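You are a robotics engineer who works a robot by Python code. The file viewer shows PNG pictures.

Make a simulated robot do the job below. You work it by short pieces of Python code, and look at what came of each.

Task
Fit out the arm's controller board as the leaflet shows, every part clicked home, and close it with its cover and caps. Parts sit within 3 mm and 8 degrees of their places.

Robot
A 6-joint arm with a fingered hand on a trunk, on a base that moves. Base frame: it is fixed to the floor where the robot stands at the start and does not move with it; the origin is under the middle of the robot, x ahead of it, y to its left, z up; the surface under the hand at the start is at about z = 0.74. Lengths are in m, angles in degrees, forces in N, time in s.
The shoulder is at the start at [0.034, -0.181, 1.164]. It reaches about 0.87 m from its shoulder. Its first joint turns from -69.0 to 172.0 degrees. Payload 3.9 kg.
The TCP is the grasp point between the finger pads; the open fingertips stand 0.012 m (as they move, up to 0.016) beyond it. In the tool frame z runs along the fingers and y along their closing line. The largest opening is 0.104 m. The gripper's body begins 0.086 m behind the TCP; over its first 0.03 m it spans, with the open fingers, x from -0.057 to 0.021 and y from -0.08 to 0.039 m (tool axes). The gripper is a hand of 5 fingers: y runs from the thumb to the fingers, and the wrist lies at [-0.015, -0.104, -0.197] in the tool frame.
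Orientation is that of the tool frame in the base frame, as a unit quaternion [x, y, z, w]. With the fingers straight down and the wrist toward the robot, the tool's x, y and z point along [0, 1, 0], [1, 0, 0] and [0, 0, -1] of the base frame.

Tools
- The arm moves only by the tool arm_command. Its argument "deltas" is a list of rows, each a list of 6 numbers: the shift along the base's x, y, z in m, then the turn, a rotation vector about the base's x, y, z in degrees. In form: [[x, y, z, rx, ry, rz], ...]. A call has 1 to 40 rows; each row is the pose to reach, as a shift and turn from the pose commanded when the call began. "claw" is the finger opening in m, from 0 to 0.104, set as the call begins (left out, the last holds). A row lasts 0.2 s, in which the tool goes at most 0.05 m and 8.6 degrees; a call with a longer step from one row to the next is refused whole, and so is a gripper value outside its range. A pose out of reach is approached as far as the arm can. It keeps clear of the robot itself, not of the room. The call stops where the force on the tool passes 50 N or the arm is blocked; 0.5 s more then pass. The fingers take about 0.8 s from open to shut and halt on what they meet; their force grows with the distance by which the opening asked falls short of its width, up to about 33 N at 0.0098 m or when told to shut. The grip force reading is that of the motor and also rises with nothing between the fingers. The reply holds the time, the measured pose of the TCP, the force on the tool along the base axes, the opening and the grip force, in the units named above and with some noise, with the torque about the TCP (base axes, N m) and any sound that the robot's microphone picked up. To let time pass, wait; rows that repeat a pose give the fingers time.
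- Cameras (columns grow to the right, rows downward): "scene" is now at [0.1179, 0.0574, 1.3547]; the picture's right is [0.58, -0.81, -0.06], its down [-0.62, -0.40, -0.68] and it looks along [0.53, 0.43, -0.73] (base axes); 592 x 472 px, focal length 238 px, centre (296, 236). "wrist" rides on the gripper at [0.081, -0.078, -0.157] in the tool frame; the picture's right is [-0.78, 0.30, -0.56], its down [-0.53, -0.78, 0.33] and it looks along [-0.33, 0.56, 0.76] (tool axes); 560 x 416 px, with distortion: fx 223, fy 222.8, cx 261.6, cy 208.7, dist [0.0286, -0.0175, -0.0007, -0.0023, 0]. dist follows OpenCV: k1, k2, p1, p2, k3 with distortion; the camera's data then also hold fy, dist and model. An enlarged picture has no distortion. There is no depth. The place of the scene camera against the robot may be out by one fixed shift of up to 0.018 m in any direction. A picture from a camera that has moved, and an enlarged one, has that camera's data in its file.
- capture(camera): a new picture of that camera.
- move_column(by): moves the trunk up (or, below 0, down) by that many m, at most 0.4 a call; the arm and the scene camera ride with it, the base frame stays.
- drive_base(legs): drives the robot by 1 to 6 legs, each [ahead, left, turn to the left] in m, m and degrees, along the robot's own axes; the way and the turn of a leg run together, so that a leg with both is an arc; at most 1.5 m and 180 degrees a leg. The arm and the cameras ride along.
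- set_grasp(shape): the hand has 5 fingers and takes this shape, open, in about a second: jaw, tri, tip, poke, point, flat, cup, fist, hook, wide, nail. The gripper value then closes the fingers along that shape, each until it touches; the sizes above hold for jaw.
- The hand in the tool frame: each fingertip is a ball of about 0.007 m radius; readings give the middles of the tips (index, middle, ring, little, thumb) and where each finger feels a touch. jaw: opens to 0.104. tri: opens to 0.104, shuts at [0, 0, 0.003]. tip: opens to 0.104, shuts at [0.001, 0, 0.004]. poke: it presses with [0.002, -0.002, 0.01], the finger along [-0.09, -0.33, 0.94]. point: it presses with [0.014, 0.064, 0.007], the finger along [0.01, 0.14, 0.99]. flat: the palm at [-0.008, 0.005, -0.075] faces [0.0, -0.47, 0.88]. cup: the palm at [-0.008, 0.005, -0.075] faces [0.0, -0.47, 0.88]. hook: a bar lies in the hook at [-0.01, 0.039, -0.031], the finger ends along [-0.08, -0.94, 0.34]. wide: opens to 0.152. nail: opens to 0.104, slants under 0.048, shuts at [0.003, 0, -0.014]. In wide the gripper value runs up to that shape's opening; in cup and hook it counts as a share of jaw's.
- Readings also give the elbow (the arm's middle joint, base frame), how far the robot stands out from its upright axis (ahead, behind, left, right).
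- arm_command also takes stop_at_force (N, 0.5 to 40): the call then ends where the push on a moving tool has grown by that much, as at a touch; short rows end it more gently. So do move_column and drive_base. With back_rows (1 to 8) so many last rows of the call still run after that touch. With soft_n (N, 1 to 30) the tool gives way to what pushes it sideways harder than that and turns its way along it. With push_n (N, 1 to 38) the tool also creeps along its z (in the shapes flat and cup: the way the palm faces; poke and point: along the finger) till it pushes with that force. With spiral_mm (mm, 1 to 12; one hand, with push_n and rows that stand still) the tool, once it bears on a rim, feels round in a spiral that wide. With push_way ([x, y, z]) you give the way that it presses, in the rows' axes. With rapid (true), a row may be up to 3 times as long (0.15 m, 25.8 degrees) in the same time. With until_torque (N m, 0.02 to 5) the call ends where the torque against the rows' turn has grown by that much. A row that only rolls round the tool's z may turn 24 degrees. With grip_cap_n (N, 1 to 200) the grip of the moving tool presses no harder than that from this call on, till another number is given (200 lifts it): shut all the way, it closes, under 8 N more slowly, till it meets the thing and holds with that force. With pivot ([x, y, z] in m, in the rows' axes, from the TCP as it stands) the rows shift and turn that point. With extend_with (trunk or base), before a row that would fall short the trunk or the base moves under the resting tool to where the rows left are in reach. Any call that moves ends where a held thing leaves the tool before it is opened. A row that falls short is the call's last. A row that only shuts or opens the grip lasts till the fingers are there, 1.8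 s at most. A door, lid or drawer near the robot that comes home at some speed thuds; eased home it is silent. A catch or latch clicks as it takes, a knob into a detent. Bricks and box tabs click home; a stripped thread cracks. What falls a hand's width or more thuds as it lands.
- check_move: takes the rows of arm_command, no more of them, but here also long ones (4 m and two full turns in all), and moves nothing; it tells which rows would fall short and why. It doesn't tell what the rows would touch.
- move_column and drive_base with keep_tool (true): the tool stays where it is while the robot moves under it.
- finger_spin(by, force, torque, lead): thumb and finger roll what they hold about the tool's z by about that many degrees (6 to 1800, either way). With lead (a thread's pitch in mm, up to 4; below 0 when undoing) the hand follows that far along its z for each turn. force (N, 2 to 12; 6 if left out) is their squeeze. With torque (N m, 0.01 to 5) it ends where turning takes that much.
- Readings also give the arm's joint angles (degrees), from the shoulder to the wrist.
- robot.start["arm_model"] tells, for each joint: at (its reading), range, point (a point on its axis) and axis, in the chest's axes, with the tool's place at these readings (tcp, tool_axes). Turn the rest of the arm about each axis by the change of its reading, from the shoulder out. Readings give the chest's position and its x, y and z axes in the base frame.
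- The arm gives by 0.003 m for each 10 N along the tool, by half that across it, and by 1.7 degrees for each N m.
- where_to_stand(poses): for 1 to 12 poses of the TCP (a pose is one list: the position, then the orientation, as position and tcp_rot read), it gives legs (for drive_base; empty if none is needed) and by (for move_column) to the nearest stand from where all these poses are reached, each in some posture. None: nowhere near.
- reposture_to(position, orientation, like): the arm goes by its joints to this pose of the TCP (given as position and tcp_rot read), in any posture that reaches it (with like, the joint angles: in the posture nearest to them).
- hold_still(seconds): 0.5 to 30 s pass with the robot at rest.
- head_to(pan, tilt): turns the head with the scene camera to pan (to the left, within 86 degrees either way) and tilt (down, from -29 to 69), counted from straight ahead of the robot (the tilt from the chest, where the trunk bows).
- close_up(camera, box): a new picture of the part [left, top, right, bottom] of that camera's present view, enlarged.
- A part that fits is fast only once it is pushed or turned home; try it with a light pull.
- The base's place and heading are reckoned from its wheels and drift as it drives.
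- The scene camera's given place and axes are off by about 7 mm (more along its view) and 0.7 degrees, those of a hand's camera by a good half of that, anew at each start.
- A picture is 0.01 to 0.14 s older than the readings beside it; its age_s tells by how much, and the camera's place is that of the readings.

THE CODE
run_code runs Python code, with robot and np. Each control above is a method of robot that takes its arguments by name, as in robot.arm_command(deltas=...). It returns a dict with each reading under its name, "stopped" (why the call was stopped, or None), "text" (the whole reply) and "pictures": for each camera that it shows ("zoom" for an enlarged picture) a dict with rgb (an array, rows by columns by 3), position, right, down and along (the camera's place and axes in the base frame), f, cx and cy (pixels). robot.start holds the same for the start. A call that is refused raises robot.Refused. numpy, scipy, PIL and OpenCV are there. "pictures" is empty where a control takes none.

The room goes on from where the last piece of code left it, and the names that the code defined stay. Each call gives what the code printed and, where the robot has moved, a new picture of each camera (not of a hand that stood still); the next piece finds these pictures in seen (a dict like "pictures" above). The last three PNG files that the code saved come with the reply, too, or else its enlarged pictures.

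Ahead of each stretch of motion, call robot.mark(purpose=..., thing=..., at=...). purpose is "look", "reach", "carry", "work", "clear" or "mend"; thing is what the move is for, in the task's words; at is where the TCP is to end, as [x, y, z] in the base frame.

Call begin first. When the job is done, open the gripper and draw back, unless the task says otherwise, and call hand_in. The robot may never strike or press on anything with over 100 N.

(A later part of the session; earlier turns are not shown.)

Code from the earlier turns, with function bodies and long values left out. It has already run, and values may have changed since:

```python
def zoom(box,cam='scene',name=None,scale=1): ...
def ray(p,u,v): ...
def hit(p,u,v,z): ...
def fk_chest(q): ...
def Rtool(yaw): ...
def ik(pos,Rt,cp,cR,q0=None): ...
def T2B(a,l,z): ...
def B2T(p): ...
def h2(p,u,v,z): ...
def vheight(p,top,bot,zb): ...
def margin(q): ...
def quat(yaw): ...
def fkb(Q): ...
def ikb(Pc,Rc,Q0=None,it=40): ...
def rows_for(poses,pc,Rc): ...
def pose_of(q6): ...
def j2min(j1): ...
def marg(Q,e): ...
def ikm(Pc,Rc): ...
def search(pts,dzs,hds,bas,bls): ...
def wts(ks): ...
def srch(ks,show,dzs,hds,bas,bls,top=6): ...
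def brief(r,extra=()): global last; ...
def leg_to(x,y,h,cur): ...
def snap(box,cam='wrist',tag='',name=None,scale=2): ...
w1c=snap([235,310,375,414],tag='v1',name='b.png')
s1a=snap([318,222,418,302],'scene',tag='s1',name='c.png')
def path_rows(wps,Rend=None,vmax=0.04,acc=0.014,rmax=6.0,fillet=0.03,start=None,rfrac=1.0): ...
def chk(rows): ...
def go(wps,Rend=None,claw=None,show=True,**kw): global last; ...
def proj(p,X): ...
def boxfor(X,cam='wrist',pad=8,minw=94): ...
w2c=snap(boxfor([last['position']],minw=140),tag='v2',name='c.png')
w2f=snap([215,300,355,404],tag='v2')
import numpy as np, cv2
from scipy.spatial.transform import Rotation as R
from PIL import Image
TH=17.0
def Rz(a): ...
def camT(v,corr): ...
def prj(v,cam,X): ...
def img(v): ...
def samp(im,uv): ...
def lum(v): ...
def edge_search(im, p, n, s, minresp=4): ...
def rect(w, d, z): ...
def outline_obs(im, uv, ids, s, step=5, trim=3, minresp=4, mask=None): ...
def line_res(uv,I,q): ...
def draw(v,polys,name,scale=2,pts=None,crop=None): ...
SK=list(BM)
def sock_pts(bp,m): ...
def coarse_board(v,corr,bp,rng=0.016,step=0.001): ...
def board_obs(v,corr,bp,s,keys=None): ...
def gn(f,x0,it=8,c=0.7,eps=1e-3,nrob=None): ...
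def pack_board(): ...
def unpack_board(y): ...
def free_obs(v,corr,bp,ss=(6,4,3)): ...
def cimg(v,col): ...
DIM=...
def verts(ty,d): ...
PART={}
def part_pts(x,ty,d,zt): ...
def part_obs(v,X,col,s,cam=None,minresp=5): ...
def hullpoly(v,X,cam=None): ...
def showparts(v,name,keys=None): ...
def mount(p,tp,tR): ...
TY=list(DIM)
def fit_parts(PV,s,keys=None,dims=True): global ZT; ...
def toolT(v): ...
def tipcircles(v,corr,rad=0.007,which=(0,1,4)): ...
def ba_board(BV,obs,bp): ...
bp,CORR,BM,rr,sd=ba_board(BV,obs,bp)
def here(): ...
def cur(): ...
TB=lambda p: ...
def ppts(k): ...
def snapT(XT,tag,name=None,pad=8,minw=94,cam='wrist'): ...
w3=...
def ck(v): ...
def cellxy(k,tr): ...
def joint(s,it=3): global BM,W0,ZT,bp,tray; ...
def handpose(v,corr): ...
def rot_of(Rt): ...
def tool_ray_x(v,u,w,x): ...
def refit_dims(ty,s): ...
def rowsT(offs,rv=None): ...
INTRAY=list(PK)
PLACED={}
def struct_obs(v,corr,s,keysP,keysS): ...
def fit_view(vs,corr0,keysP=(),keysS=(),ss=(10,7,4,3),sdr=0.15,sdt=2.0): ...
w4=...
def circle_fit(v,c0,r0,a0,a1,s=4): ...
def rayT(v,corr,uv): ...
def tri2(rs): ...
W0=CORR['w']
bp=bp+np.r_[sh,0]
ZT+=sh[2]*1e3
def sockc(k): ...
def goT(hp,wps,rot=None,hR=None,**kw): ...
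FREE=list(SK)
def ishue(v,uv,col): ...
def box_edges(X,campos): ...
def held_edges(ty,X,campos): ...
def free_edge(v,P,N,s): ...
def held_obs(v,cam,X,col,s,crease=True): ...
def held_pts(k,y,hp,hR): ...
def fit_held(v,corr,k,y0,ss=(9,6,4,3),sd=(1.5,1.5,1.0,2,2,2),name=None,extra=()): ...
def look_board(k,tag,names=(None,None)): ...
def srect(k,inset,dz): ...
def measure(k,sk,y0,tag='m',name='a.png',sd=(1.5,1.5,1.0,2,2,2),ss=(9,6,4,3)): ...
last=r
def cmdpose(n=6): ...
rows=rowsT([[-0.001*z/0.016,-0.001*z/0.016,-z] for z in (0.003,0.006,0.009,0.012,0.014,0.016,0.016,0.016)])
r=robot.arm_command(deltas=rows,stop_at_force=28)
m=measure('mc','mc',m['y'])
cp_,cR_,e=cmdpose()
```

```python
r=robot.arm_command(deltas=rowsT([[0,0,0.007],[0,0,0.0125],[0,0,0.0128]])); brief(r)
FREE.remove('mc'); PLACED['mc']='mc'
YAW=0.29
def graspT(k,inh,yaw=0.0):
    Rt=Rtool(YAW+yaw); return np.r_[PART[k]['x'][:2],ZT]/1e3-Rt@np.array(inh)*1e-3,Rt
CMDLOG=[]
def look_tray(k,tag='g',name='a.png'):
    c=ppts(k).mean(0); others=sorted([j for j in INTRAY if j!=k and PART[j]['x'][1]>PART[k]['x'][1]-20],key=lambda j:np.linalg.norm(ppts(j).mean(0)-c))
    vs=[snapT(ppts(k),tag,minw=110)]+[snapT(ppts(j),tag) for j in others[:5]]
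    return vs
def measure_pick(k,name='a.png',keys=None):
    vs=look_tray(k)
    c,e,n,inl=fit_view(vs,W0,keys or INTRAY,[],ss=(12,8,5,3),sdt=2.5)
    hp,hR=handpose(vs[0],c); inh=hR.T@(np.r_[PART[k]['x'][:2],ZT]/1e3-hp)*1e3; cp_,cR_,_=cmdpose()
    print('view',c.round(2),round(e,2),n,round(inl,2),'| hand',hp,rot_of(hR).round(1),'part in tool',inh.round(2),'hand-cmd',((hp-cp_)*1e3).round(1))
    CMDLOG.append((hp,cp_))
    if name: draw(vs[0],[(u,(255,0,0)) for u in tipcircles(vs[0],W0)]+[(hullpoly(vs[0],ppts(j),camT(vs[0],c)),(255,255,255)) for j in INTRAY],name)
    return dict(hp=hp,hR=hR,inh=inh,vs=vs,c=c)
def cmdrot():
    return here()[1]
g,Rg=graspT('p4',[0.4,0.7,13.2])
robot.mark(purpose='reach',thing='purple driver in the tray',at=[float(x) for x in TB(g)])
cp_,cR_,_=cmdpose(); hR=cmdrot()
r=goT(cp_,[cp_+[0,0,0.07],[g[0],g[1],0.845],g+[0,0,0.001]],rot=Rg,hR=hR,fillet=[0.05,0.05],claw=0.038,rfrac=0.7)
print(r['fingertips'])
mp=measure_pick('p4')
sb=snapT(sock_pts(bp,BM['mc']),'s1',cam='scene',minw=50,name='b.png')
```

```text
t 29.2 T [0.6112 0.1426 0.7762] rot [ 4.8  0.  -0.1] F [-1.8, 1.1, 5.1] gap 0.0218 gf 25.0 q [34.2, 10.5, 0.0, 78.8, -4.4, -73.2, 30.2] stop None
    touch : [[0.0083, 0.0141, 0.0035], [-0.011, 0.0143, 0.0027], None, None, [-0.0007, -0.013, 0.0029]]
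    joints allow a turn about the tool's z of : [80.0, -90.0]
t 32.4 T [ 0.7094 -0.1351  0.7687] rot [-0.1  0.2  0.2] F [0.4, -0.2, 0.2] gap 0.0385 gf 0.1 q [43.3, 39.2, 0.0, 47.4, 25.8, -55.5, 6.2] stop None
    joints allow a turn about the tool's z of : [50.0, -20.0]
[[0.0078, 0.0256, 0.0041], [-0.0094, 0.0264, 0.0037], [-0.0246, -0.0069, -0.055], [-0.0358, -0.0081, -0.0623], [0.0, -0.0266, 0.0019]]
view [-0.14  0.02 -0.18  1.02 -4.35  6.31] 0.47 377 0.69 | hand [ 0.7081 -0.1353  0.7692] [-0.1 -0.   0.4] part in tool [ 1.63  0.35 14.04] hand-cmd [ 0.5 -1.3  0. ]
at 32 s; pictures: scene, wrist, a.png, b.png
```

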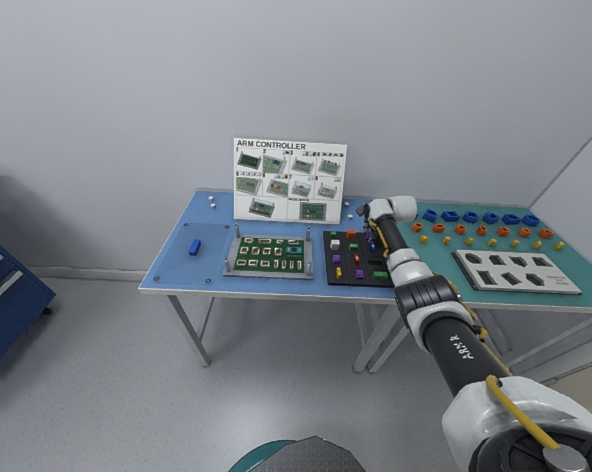

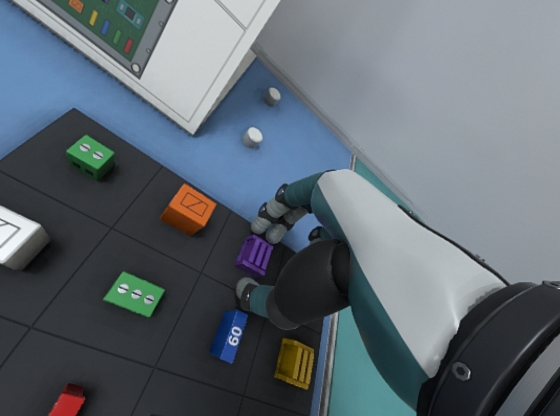

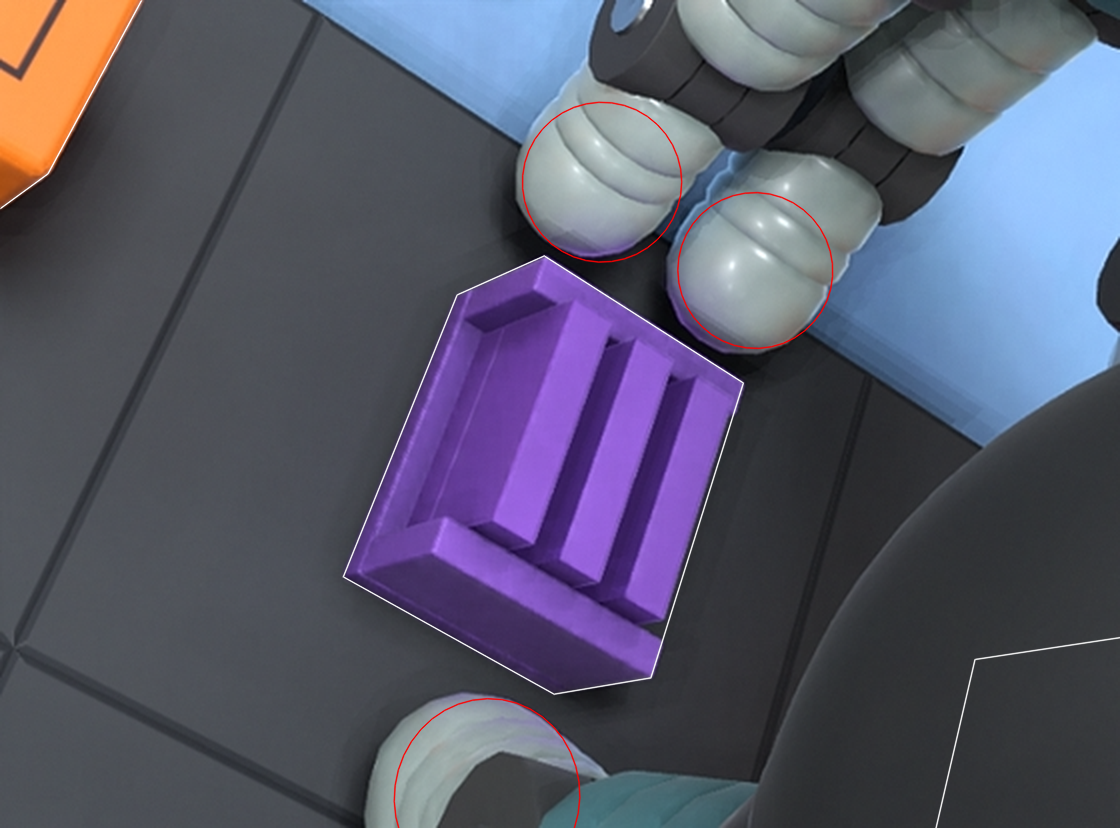

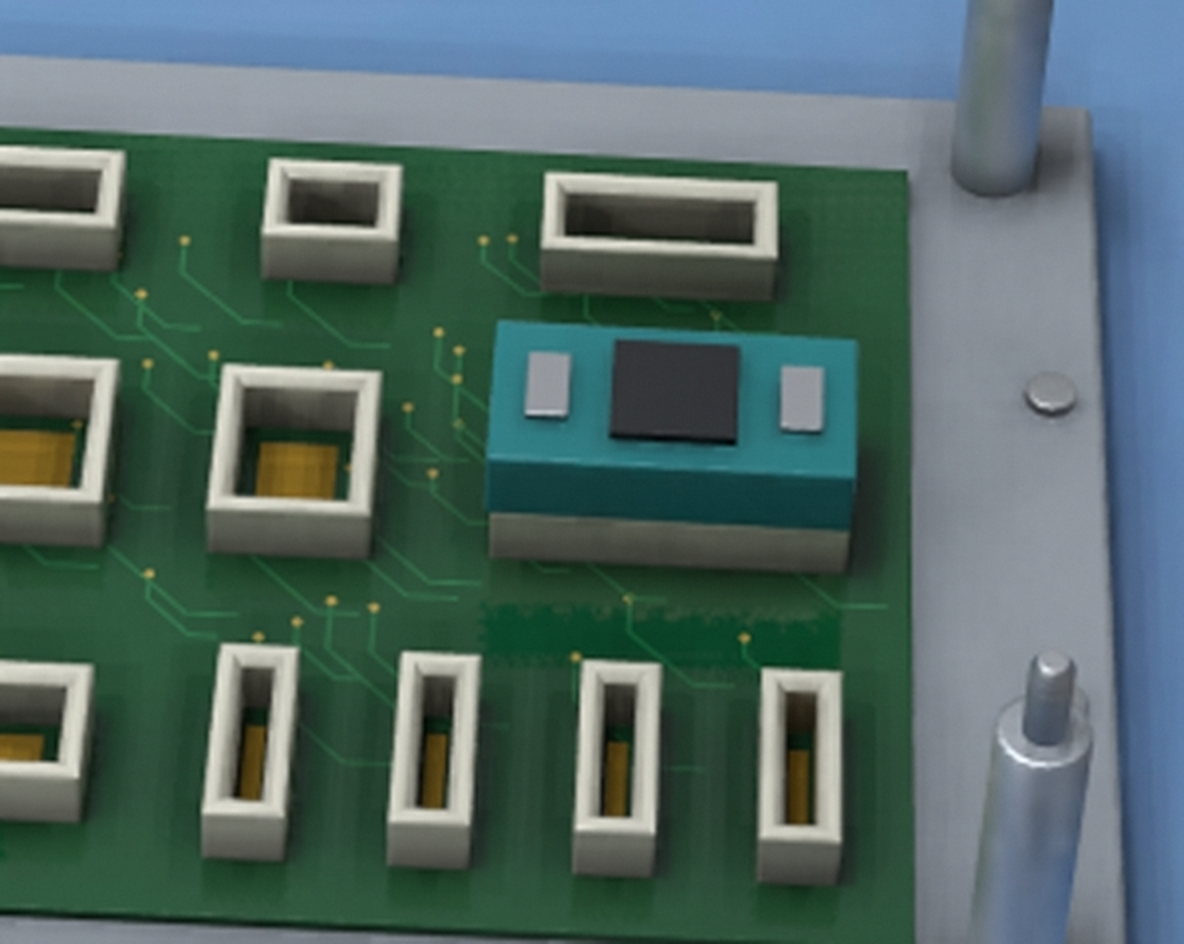

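```python
def grasp(k,mp,want,cap=25,tol=0.7):
    d=mp['hR']@(mp['inh']-np.array(want))*1e-3
    if abs(d[1])>tol*1e-3 or abs(d[0])>1.8e-3 or abs(d[2])>1.5e-3:
        print('shift',(d*1e3).round(1)); r=robot.arm_command(deltas=rowsT([d]))
    r=robot.arm_command(deltas=[[0.0]*6]*3,claw=0.0,grip_cap_n=cap); brief(r); print(r['fingertips'])
    m=measure_pick(k,name=None,keys=[j for j in INTRAY if j!=k])
    y0=np.r_[m['inh'],0,0,YAW-rot_of(m['hR'])[2]]
    y,e,n,sg=fit_held(m['vs'][0],m['c'],k,y0,name='a.png',sd=(1.0,1.0,0.3,1.5,1.5,1.5),ss=(6,4,3))
    print('   held fit',y.round(2),'diff',(y-y0).round(2),round(e,2),n)
    m.update(y0=y0,y=y); return m
mg=grasp('p4',mp,[0.0,0.5,13.2])
```

```text
shift [-0.2  1.6 -0.8]
t 35.3 T [ 0.707  -0.1337  0.7709] rot [-0.1  0.2  0.2] F [-0.3, 0.5, -0.2] gap 0.0224 gf 25.1 q [42.8, 39.2, 0.0, 48.2, 25.8, -55.8, 6.7] stop None
    mean force : [0.52, 0.13, 0.05]
    touch : [[0.0092, 0.0155, 0.004], [-0.0084, 0.0152, 0.0029], None, None, [-0.0003, -0.0117, 0.0027]]
    joints allow a turn about the tool's z of : [50.0, -20.0]
[[0.0089, 0.0191, 0.0046], [-0.0097, 0.0191, 0.0035], [-0.0248, -0.0067, -0.0613], [-0.0362, -0.0072, -0.0669], [0.0009, -0.0172, 0.0018]]
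view [ 0.02 -0.02 -0.25  0.11 -2.25  6.34] 0.55 305 0.69 | hand [ 0.707  -0.1338  0.769 ] [-0.1 -0.1  0.5] part in tool [ 0.19  1.44 13.91] hand-cmd [-0.5 -1.2  0.5]
   held fit [-0.26  1.13 14.01 -1.41 -0.06 -0.23] diff [-0.45 -0.31  0.1  -1.41 -0.06 -0.05] 0.44 80
at 35 s; pictures: scene, wrist, a.png
```

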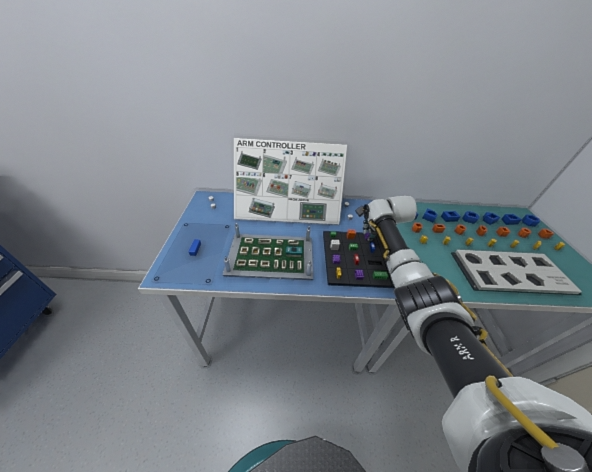

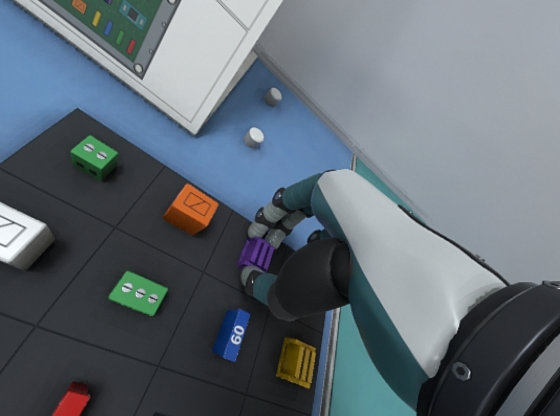

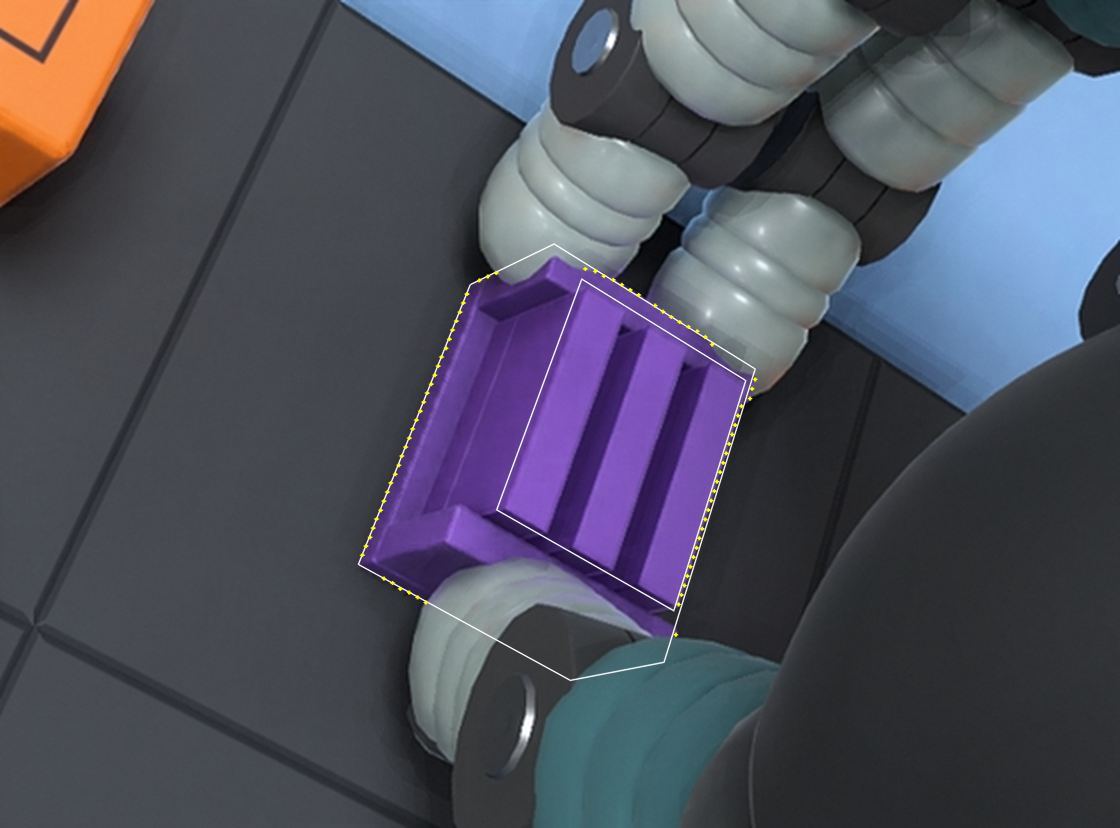

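```python
def boxes(ty,d=None):
    """list of (centre a, centre l, size a, size l, z0, z1) in mm"""
    d=FD[ty] if d is None else d
    if ty=='drv':
        bw,bd,bh,ww,wd,wt,wh,fw,fd,fp,fh=d
        return [(0,0,bd,bw,0,bh)]+[(s*(wd-wt)/2,0,wt,ww,bh,wh) for s in(-1,1)]+[(0,s*fp,fd,fw,bh+3,fh) for s in(-1,0,1)]
    if ty=='fuse':
        bw,bd,bh,cw,cd,ch=d; return [(0,0,bd,bw,0,bh),(0,0,cd,cw,bh,ch)]
    return [(0,0,d[1],d[0],0,d[2])]
FD={t:np.array(DIM[t]) for t in TY}; FD['drv']=np.array([22,27,2,21,26,3.2,14.4,3.5,18.5,6,18.])
def mverts(ty,d=None):
    return np.concatenate([np.r_[rect(sl,sa,z0),rect(sl,sa,z1)]+[ca,cl,0] for ca,cl,sa,sl,z0,z1 in boxes(ty,d)])*1e-3
def hidden(Pl,ol,bx):
    h=np.zeros(len(Pl),bool); D=ol-Pl; D=D/np.linalg.norm(D,axis=1)[:,None]
    for ca,cl,sa,sl,z0,z1 in bx:
        lo=np.array([ca-sa/2,cl-sl/2,z0])+0.05; hi=np.array([ca+sa/2,cl+sl/2,z1])-0.05
        t1=(lo-Pl)/D; t2=(hi-Pl)/D; tn=np.minimum(t1,t2).max(1); tf=np.maximum(t1,t2).min(1)
        h|=(tf>np.maximum(tn,0)+0.01)
    return h
def model_obs(v,cam,ty,col,Rp,pos,s,step=5):
    V=mverts(ty); X=V@Rp.T+pos; uv=prj(v,cam,X); ol=Rp.T@(cam[0]-pos)*1e3; bx=boxes(ty)
    P=[];N=[];I=[];K=[];PL=[]
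    for b in range(len(bx)):
        c=uv[8*b:8*b+8].mean(0)
        for (i0,i1),n in box_edges(X[8*b:8*b+8],cam[0]).items():
            if ty=='drv' and b>0 and i0<4 and i1<4: continue
            if ty=='drv' and b==0 and i1>=4: continue
            if ty=='fuse' and b==1 and n==2 and i0<4: continue
            if ty=='fuse' and b==1 and i1<4: continue
            i0+=8*b;i1+=8*b; a,bb=uv[i0],uv[i1]; L=np.linalg.norm(bb-a)
            if L<12: continue
            t=(bb-a)/L; nn=np.array([t[1],-t[0]]); nn=nn if nn@((a+bb)/2-c)>0 else -nn
            for x in np.linspace(4,L-4,max(2,int(L/step))): P.append(a+t*x);N.append(nn);I.append((i0,i1));K.append(n);PL.append((V[i0]+(V[i1]-V[i0])*x/L)*1e3)
    P,N,I,K,PL=map(np.array,(P,N,I,K,PL)); H,W=v['rgb'].shape[:2]
    vis=~hidden(PL,ol,bx)&(P[:,0]>s+3)&(P[:,0]<W-s-4)&(P[:,1]>s+3)&(P[:,1]<H-s-4)
    if vis.sum()==0: return np.zeros((0,2),int),np.zeros((0,2)),P[vis]
    P,N,I,K=P[vis],N[vis],I[vis],K[vis]; q,ok=free_edge(v,P,N,s)
    ins=ishue(v,q-3*N,col)&ishue(v,P-min(s+1,6)*N,col); out=ishue(v,q+3*N,col)
    ok&=ins&((K==1)|out)
    return I[ok],q[ok],P
def tray_pose(k): return Rz(PART[k]['x'][2]),np.r_[PART[k]['x'][:2],ZT]/1e3
def fit_dims(ty,items,ss=(6,4,3,2.5),wp=0.5):
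    for s in ss:
        o=[(v,camT(v,c),tray_pose(k))+model_obs(v,camT(v,c),ty,PART[k]['col'],*tray_pose(k),s*min(1,v['f']/1100*0.2/np.linalg.norm(camT(v,c)[0]-tray_pose(k)[1])+0.2))[:2] for v,c,k in items]
        d0=FD[ty].copy()
        FD[ty],r,sd=gn(lambda d:np.concatenate([line_res(prj(v,cam,mverts(ty,d)@P[0].T+P[1]),I,q) for v,cam,P,I,q in o if len(q)]+[(d-d0)*wp]),d0,it=3,nrob=len(d0))
    print(ty,FD[ty].round(2),np.median(np.abs(r)).round(2),len(r))
def drawmodel(v,cam,ty,col,Rp,pos,name,extra=(),crop=None):
    I,q,P=model_obs(v,cam,ty,col,Rp,pos,2.5,step=2.5)
    im=draw(v,list(extra),None)
    for p in P: cv2.circle(im,tuple(int(x) for x in np.round(((p+.5)*2-.5)*16)),14,(255,255,255) if col not in('white','yellow') else (255,0,0),-1,cv2.LINE_AA,4)
    Image.fromarray(im).save(name)
items=[(mp['vs'][0],mp['c'],'p4'),(w3[1],CORR['v3'],'p3'),(w3[3],CORR['v3'],'p1'),(w3[5],CORR['v3'],'yd'),(w3[5],CORR['v3'],'p4'),(w4[1],CORR['v4'],'p3'),(w4[4],CORR['v4'],'p1'),(w2c,CORR['v2'],'p1')]
fit_dims('drv',items)
drawmodel(mp['vs'][0],camT(mp['vs'][0],mp['c']),'drv','purple',*tray_pose('p4'),'a.png')
items=[(w3[1],CORR['v3'],'fr'),(w3[2],CORR['v3'],'fg'),(w3[6],CORR['v3'],'fy'),(w4[1],CORR['v4'],'fr'),(w4[2],CORR['v4'],'fg'),(w2f,CORR['v2'],'fg'),(w2f,CORR['v2'],'fy'),(w1c,CORR['v1'],'fy'),(w1c,CORR['v1'],'fr'),(w1c,CORR['v1'],'fb')]+[(v,mp['c'],'fb') for v in mp['vs'][1:]]
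fit_dims('fuse',items)
drawmodel(w3[2],camT(w3[2],CORR['v3']),'fuse','green',*tray_pose('fg'),'b.png')
for ty,ks in (('rel',['ro1','rw']),('t2',['t2']),('t3',['t3']),('t5',['t5']),('t4',['t4'])):
    items=[(v,c,k) for k in ks for vs,c in ((w3,CORR['v3']),(w4,CORR['v4']),(mp['vs'],mp['c']),([w2c,w2f],CORR['v2']),([s1a],CORR['s1'])) for v in vs]
    fit_dims(ty,items,ss=(4,3,2.5))
```

```text
drv [21.88 25.79  2.   21.73 26.93  3.08 14.46  3.97 19.9   6.5  17.52] 0.27 1962
fuse [ 7.6  27.78 17.5   9.24 29.02 20.45] 0.42 982
rel [25.8 20.  28.8] 0.38 1021
t2 [17.68 15.71 17.32] 0.45 497
t3 [25.4  15.79 17.24] 0.16 555
t5 [40.16 15.93 17.38] 0.17 479
t4 [32.74 15.67 17.32] 0.2 120
at 35 s; pictures: a.png, b.png
```

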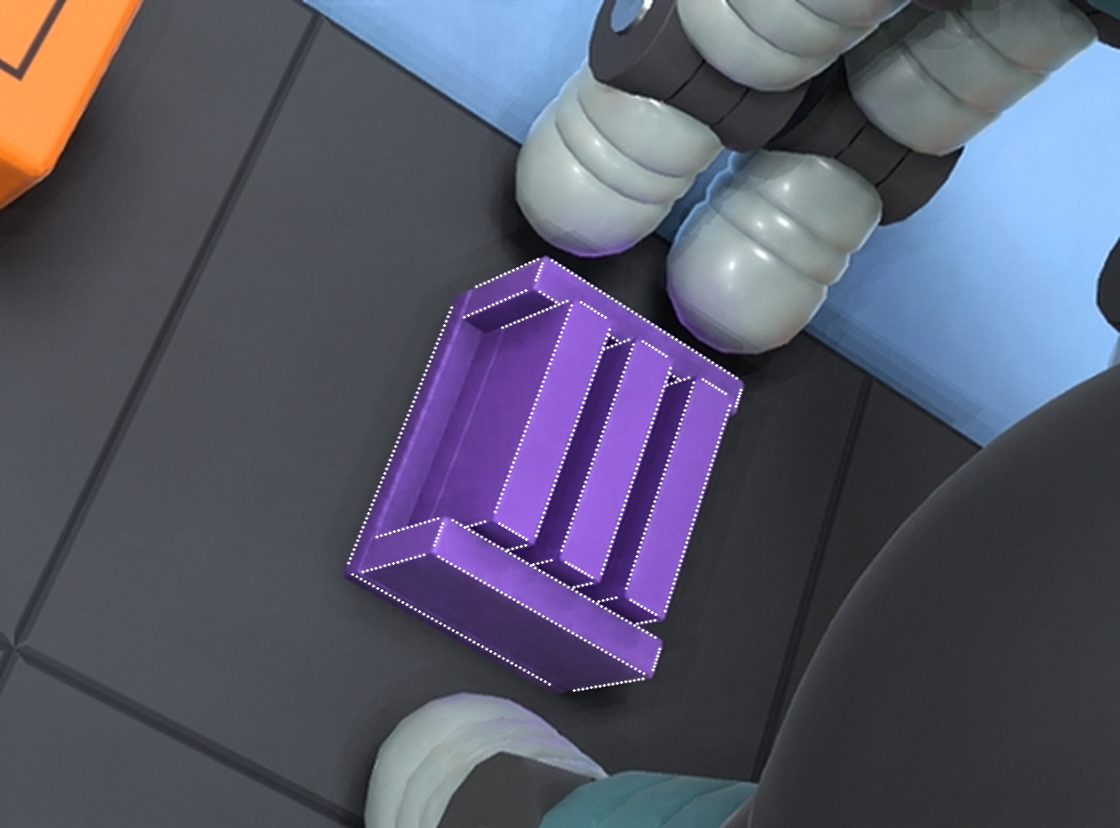

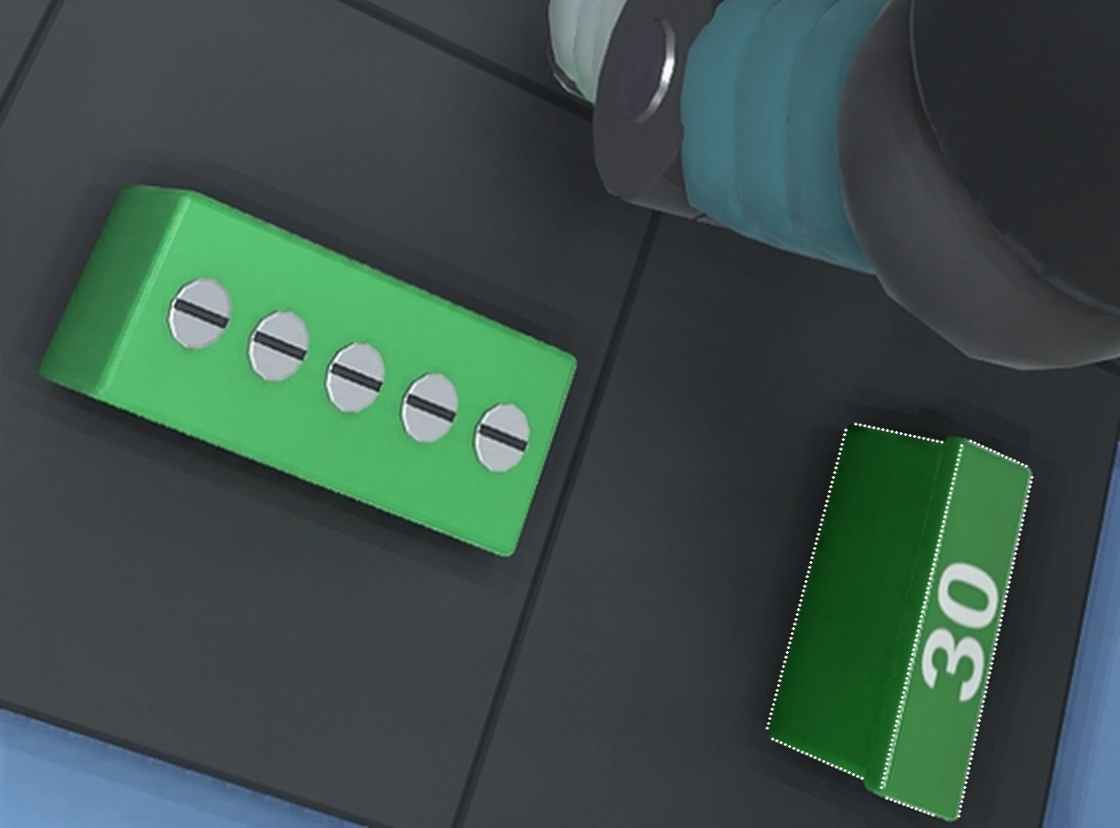

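```python
FD['drv'][1]=26.7
def held_pose(y,hp,hR): return hR@Rtool(0).T@R.from_rotvec(np.radians(y[3:])).as_matrix(), hp+hR@y[:3]*1e-3
def fit_held(v,corr,k,y0,ss=(9,6,4,3,2.5),sd=(1.5,1.5,0.7,3,3,3),name=None,extra=()):
    cam=camT(v,corr); hp,hR=handpose(v,corr); y=np.array(y0,float); ty,col=PART[k]['ty'],PART[k]['col']; V=mverts(ty)
    def uvof(y): Rp,pos=held_pose(y,hp,hR); return prj(v,cam,V@Rp.T+pos)
    for s in ss:
        I,q,_=model_obs(v,cam,ty,col,*held_pose(y,hp,hR),s)
        y,r,sg=gn(lambda y:np.r_[line_res(uvof(y),I,q)*0.5,(y-y0)/np.array(sd)],y,it=4,nrob=6,c=0.4)
    if name: drawmodel(v,cam,ty,col,*held_pose(y,hp,hR),name,extra=[(prj(v,cam,sock_pts(bp,BM[j])),(255,0,0)) for j in SK]+list(extra))
    return y,np.median(np.abs(r))*2,len(q),sg
def held_pts(k,y,hp,hR):
    Rp,pos=held_pose(y,hp,hR); return mverts(PART[k]['ty'])@Rp.T+pos,Rp
SEATZ=0.0003
def known_pose(k): return (Rz(bp[3]),sockc(PLACED[k])+[0,0,SEATZ]) if k in PLACED else tray_pose(k)
def struct_obs(v,corr,s,keysP,keysS):
    cam=camT(v,corr); Xs=[];Is=[];qs=[];n=0; H,W=v['rgb'].shape[:2]
    for k in keysP:
        ty=PART[k]['ty']; Rp,pos=known_pose(k); X=mverts(ty)@Rp.T+pos
        if ((X-cam[0])@cam[1][:,2]).min()<0.02: continue
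        uv=prj(v,cam,X)
        if uv[:,0].max()<0 or uv[:,0].min()>W or uv[:,1].max()<0 or uv[:,1].min()>H: continue
        if s>4.5:
            X=verts(ty,DIM[ty])@Rp.T+pos; I,q=part_obs(v,X,PART[k]['col'],s,cam=cam)
            if k in PLACED and PART[k]['col'] in('green','white','teal'): continue
        else: I,q,_=model_obs(v,cam,ty,PART[k]['col'],Rp,pos,s,step=8)
        if len(q)>=8: Xs.append(X);Is.append(I+n);qs.append(q);n+=len(X)
    if keysS:
        for k,I,q in board_obs(v,corr,bp,s,keysS):
            Xs.append(sock_pts(bp,BM[k]));Is.append(I+n);qs.append(q);n+=4
    if not Xs: return None
    return np.concatenate(Xs),np.concatenate(Is),np.concatenate(qs)
c,e,n,inl=fit_view(mg['vs'],W0,[j for j in INTRAY if j!='p4'],[],ss=(12,8,5,4,3),sdt=2.5); print(c.round(2),e,n,inl)
hp,hR=handpose(mg['vs'][0],c); print(hp,hR.T@(tray_pose('p4')[1]-hp)*1e3)
y,e,n,sg=fit_held(mg['vs'][0],c,'p4',mg['y0'],name='b.png'); print(y.round(2),e,n,sg.round(2))
def carry(k,sk,y,hover=0.0125,apex=0.85,wps=None,fix=True,**kw):
    """lift straight, arc over the posts, stop just above the socket with the part upright"""
    Rrel=Rtool(0).T@R.from_rotvec(np.radians(y[3:] if fix else [0,0,0])).as_matrix()
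    Rt=Rz(bp[3])@Rrel.T; seat=sockc(sk)-Rt@y[:3]*1e-3
    robot.mark(purpose='carry',thing=NAME[k]+' into its socket',at=[float(x) for x in TB(seat)])
    cp_,_,_=cmdpose(); hR=cmdrot()
    W=[np.r_[cp_[:2],apex]]+(wps or [])+[np.r_[seat[:2],apex],seat+[0,0,hover]]
    rows=path_rows([TB(w) for w in W],None,start=(TB(cp_),Rz(TH)@hR),fillet=[0.05]*len(W),**kw)
    rv=TB(np.degrees(R.from_matrix(Rt@hR.T).as_rotvec())); n=len(rows)
    for i,row in enumerate(rows): row[3:]=[float(x) for x in rv*np.clip((i-2)/(n-6),0,1)]
    c=chk(rows)
    if 'every row' not in c: raise RuntimeError(c)
    if k in INTRAY: INTRAY.remove(k)
    r=robot.arm_command(deltas=rows); brief(r); return r
NAME=dict(p1='purple driver',p3='purple driver',p4='purple driver',yd='yellow driver',t2='2-pole terminal',t3='3-pole terminal',t4='4-pole terminal',t5='5-pole terminal',fy='yellow fuse',fb='blue fuse',fg='green fuse',fr='red fuse',ro1='orange relay',ro2='orange relay',rw='white relay')
def measure(k,sk,y0,tag='m',name='a.png',sd=(1.5,1.5,0.7,3,3,3),ss=(9,6,4,3,2.5)):
    vs=look_board(sk,tag)
    c,e,n,inl=fit_view(vs,W0,[j for j in PLACED if j!=k],[j for j in FREE if j!=sk],ss=(12,8,5,3),sdt=2.5)
    hp,hR=handpose(vs[0],c); y,e2,n2,sg=fit_held(vs[0],c,k,y0,name=name,sd=sd,ss=ss)
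    Rp=held_pts(k,y,hp,hR)[1]; tilt=np.degrees(R.from_matrix(Rp@Rz(-bp[3])).as_rotvec())
    plug=hp+hR@y[:3]*1e-3+Rp@[0,0,-0.008]
    err=(hp+hR@y[:3]*1e-3-sockc(sk))*1e3; cp_=cmdpose()[0]; CMDLOG.append((hp,cp_))
    print('view',c.round(2),round(e,2),n,round(inl,2),'| hand',hp,rot_of(hR).round(1),'hand-cmd',((hp-cp_)*1e3).round(1)); print('   held',y.round(2),round(e2,2),n2,'| body-socket',err.round(2),'plug',((plug-sockc(sk))*1e3).round(2),'tilt',tilt.round(1))
    return dict(hp=hp,hR=hR,y=y,err=err,plug=(plug-sockc(sk))*1e3,tilt=tilt,vs=vs,c=c,cp=cp_,k=k,sk=sk)
r=carry('p4','d4',y)
m=measure('p4','d4',y)
```

```text
[-0.13 -0.25 -0.28  0.64 -2.66  6.69] 0.38918794518802 640 0.7515625
[ 0.707  -0.1338  0.7687] [ 0.1618  1.4527 13.6036]
[ 0.04  0.74 13.15 -0.84 -0.45 -0.15] 0.2138091426751494 301 [0.18 0.21 0.34 0.28 0.37 0.23]
t 39.2 T [0.6103 0.1952 0.786 ] rot [0.8 0.7 0.7] F [-0.3, 0.1, 0.0] gap 0.0222 gf 25.5 q [40.5, 2.7, 0.0, 71.7, -14.6, -74.4, 29.3] stop None
    touch : [[0.0084, 0.0148, 0.0037], [-0.0096, 0.0148, 0.0025], None, None, [-0.0005, -0.0117, 0.002]]
    joints allow a turn about the tool's z of : [70.0, -90.0]
view [-0.17 -0.13 -0.36 -0.27 -3.91  5.88] 0.16 780 0.94 | hand [0.6098 0.1944 0.7863] [0.8 0.7 0.8] hand-cmd [-0.5  0.7 -1.5]
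   held [ 0.42  0.24 12.5  -0.81  0.    0.3 ] 0.32 253 | body-socket [-1.02  1.1  11.78] plug [-1.11  1.1   3.78] tilt [-0.   0.7  0.8]
at 39 s; pictures: scene, wrist, b.png, a.png
```

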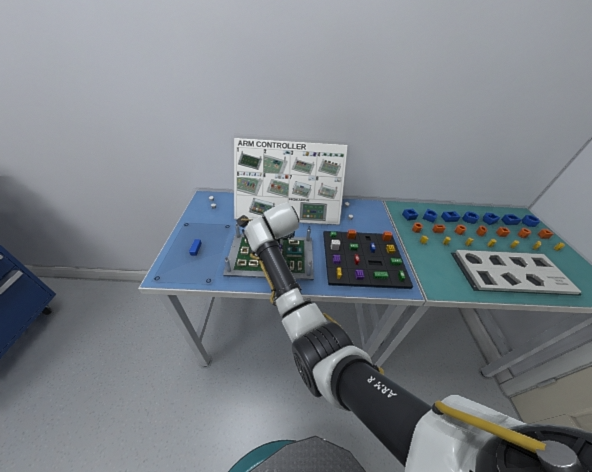

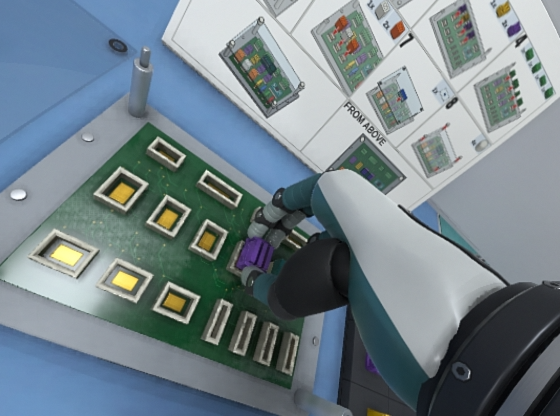

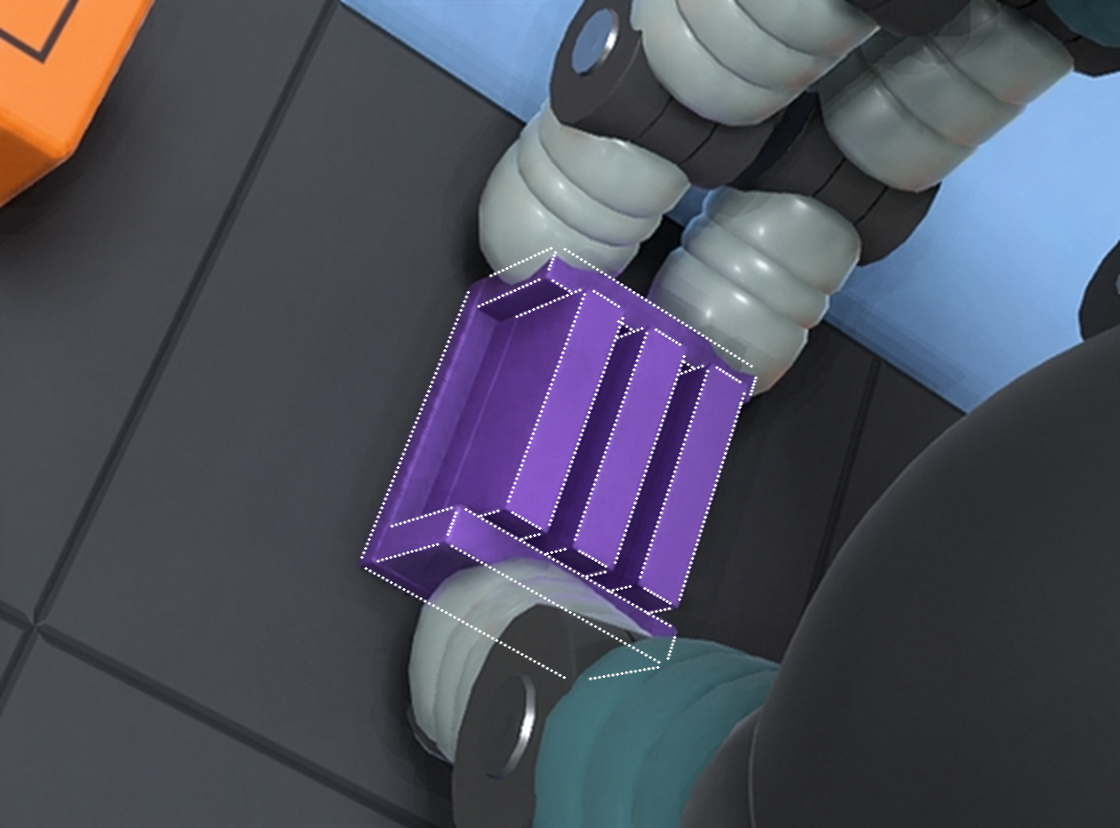

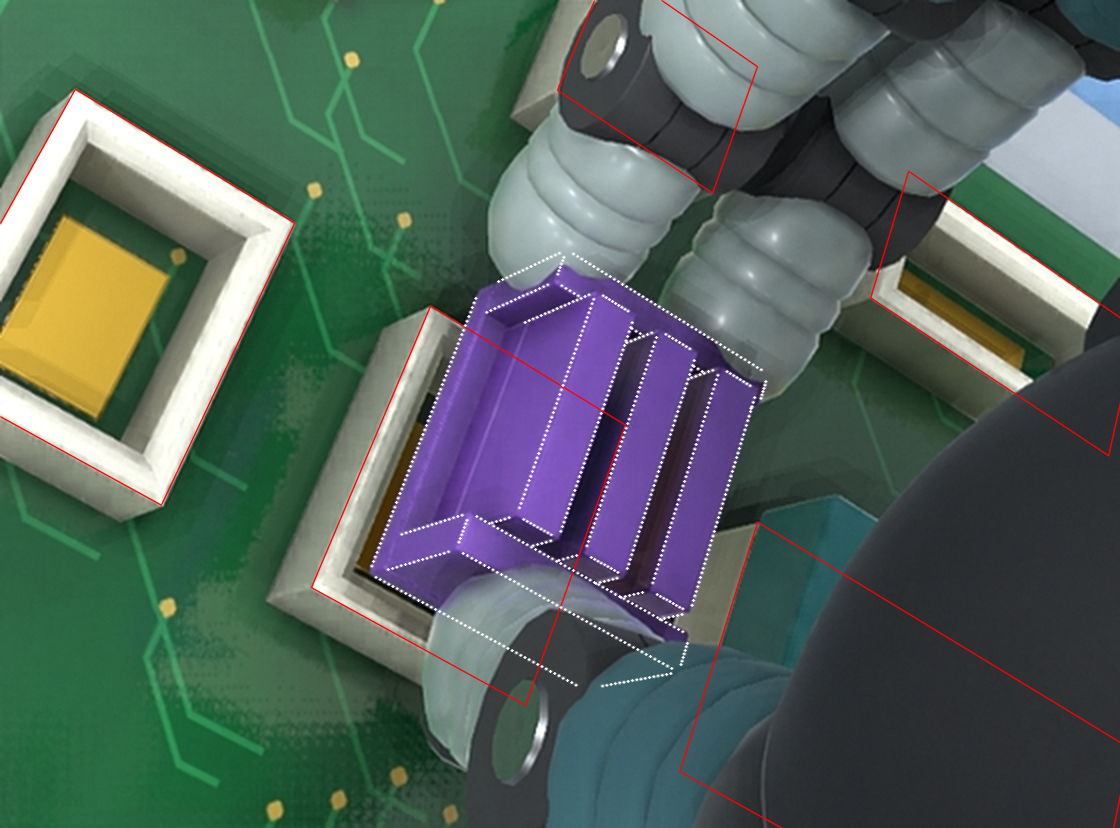

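```python
y0=y.copy(); y0[:3]=[0.16,1.2,13.6]
m=measure('p4','d4',y0,sd=(1.5,1.5,0.25,3,3,3),name=None)
def start_in(m,depth=3.5,guard=8):
    """centre the plug and lower it until it is `depth` mm into the socket"""
    e=m['plug']*1e-3; dz=-(e[2]+depth*1e-3); n=int(np.ceil(-dz/0.002))
    rv=-m['tilt']*(np.abs(m['tilt'])>0.9)
    piv=m['hR']@m['y'][:3]*1e-3+[0,0,-0.008]
    robot.mark(purpose='work',thing=NAME[m['k']]+' into its socket',at=[float(x) for x in TB(m['hp']-m['err']*1e-3)])
    first=min(0.001,max(0,e[2]-0.002))
    rows=[[float(x) for x in np.r_[TB([-e[0],-e[1],z]),TB(rv)]] for z in np.linspace(-first,dz,n+1)]
    r=robot.arm_command(deltas=rows+[rows[-1]],pivot=[float(x) for x in TB(piv)],stop_at_force=guard); brief(r); return r
r=start_in(m)
m=measure('p4','d4',m['y'],sd=(1.5,1.5,0.25,3,3,3))
```

```text
view [-0.17 -0.14 -0.36 -0.26 -3.93  5.89] 0.16 774 0.94 | hand [0.6098 0.1944 0.7863] [0.8 0.7 0.8] hand-cmd [-0.5  0.7 -1.5]
   held [ 0.03  0.76 13.4  -0.51 -0.38  0.57] 0.42 256 | body-socket [-0.5   0.73 10.87] plug [-0.54  0.77  2.87] tilt [0.3 0.3 1.1]
t 40.7 T [0.6114 0.1925 0.7824] rot [ 1.   0.7 -0.3] F [-2.6, 1.1, 4.2] gap 0.0221 gf 24.8 q [40.5, 2.9, 0.0, 70.7, -14.9, -73.8, 30.5] stop None
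    touch : [[0.0091, 0.0145, 0.0039], [-0.0093, 0.015, 0.0037], None, None, [-0.0003, -0.0115, 0.0017]]
    joints allow a turn about the tool's z of : [70.0, -90.0]
view [-0.27 -0.11 -0.33  0.95 -3.2   6.72] 0.15 800 0.94 | hand [0.6107 0.1926 0.7825] [ 0.9  0.7 -0.2] hand-cmd [-0.1 -0.2  1.1]
   held [ 0.61  0.53 13.22  1.3   0.05  0.57] 0.42 256 | body-socket [ 0.17 -0.43  7.22] plug [ 0.06 -0.12 -0.78] tilt [2.2 0.8 0. ]
at 41 s; pictures: scene, wrist, a.png
```

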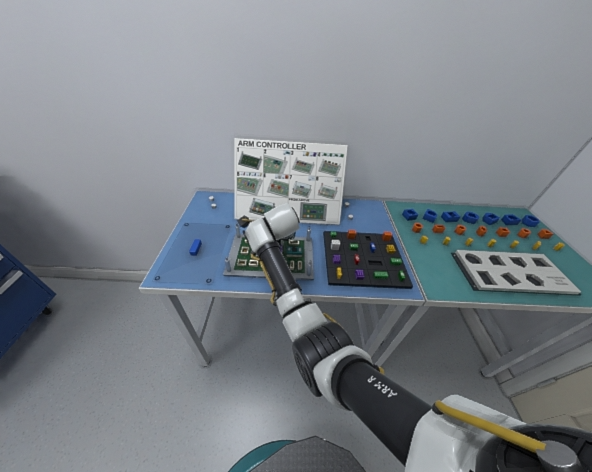

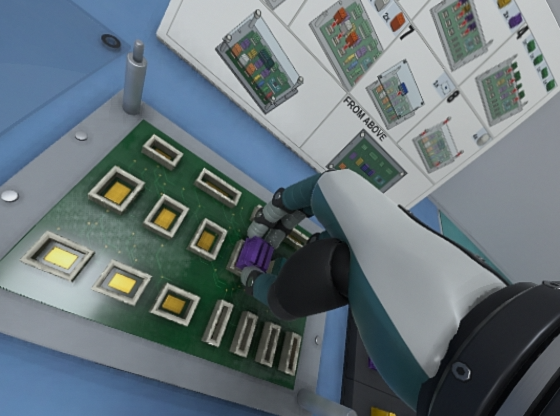

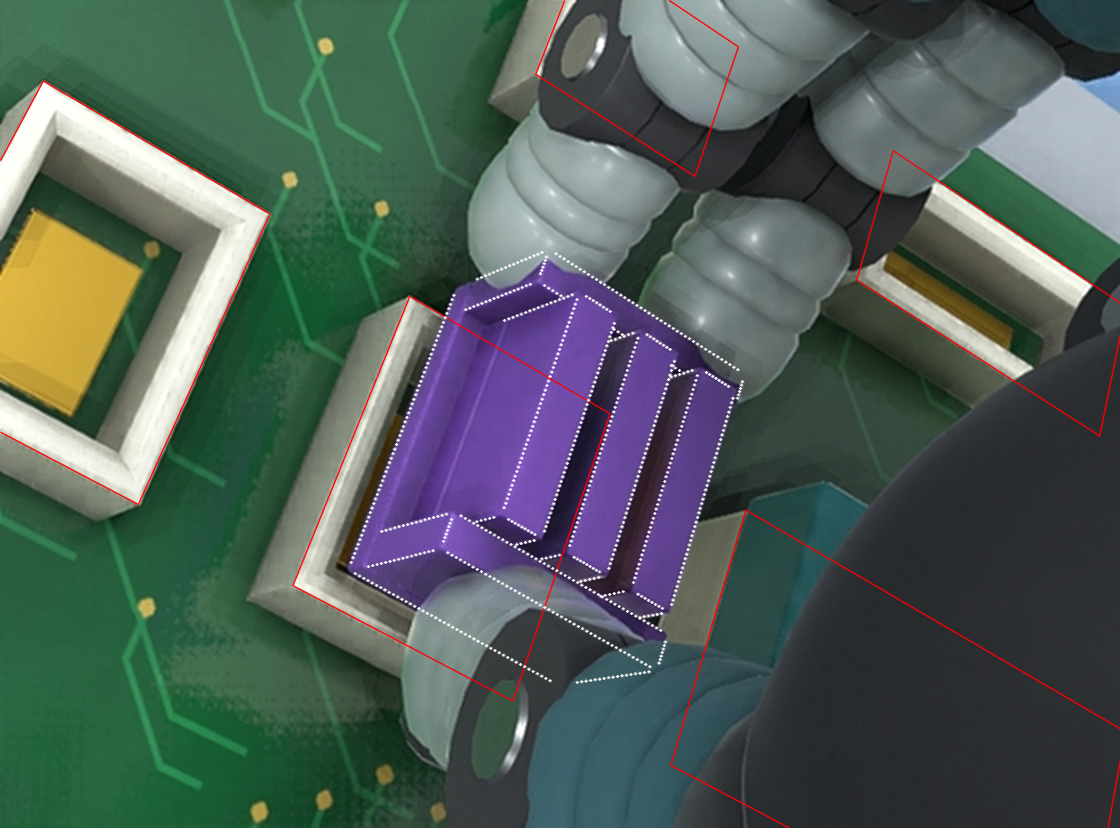

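```python
cam=camT(m['vs'][0],m['c'])
X=np.r_[sock_pts(bp,BM['d4'])[[0,3]],sock_pts(bp,BM['d4'])[[0,3]]+[0,-0.006,0.004]]
v=snapT(X,'m',minw=45,pad=2,name='a.png')
im=v['rgb'].astype(float); Image.fromarray(np.clip((im/255)**0.55*255,0,255).astype(np.uint8)).resize((1120,828),Image.LANCZOS).save('a.png')
print(last['wrist_torque'],B2T(last['wrist_torque']),B2T(last['force']))
```

```text
[0.04, 0.06, 0.0] [0.0558 0.0457 0.    ] [-2.1648  1.8121  4.2   ]
at 41 s; pictures: a.png
```

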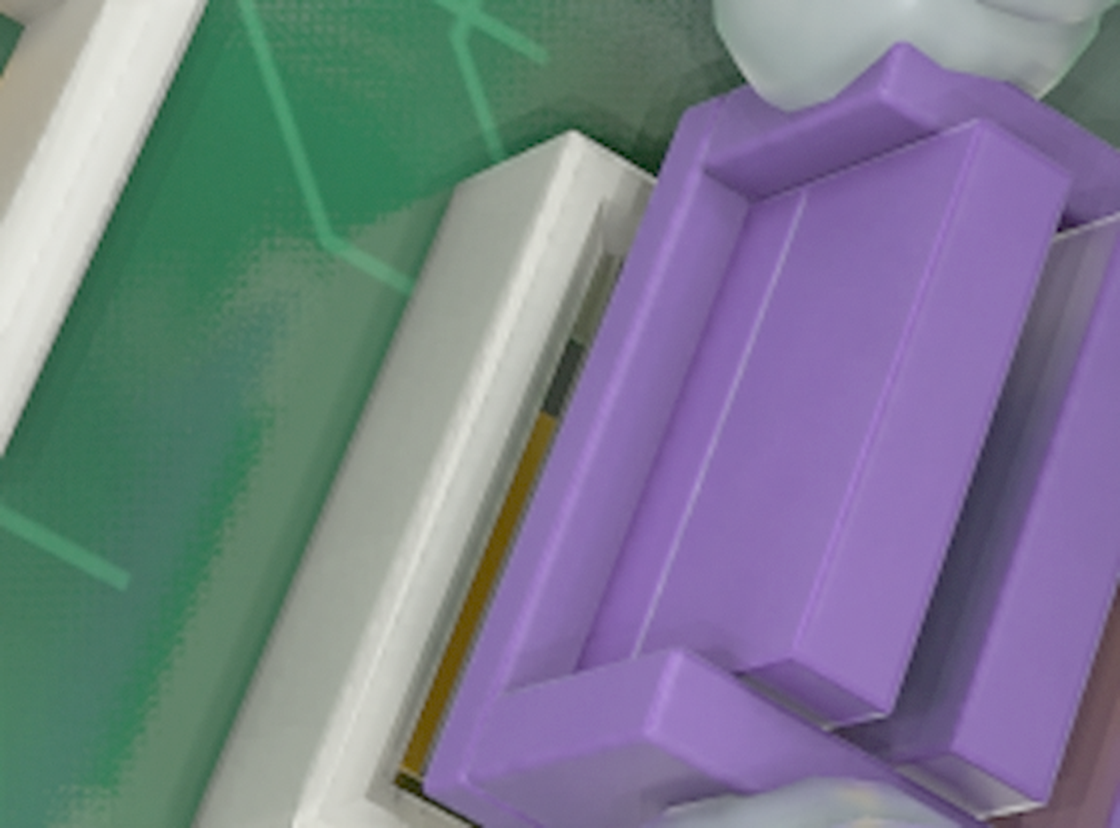

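```python
offs=[[-0.0008,0.0009,-z] for z in (0.0,0.002,0.004,0.006,0.008,0.008)]
r=robot.arm_command(deltas=rowsT(offs),stop_at_force=10); brief(r); print(B2T(last['force']),B2T(last['wrist_torque']))
m=measure('p4','d4',m['y'],sd=(1.5,1.5,0.25,3,3,3))
```

```text
t 42.1 T [0.6106 0.1923 0.778 ] rot [ 0.6  0.2 -1. ] F [-2.3, -0.1, 10.2] gap 0.0215 gf 25.0 q [40.3, 2.5, 0.0, 69.9, -16.2, -72.8, 31.3] stop None
    touch : [[0.0091, 0.0154, 0.0043], [-0.0079, 0.0155, 0.0038], None, None, [0.0002, -0.0122, 0.0025]]
    joints allow a turn about the tool's z of : [60.0, -90.0]
[-2.2287  0.5768 10.2   ] [0.0125 0.0066 0.01  ]
view [-0.18 -0.13 -0.41 -0.64 -5.45  7.13] 0.17 765 0.96 | hand [0.6106 0.193  0.7794] [ 0.6  0.2 -0.8] hand-cmd [ 0.4 -0.5  6. ]
   held [ 0.42  0.6  12.99  0.91  0.53  0.71] 0.46 268 | body-socket [ 0.25 -0.32  4.39] plug [ 0.16 -0.11 -3.61] tilt [ 1.5  0.7 -0.3]
at 42 s; pictures: scene, wrist, a.png
```

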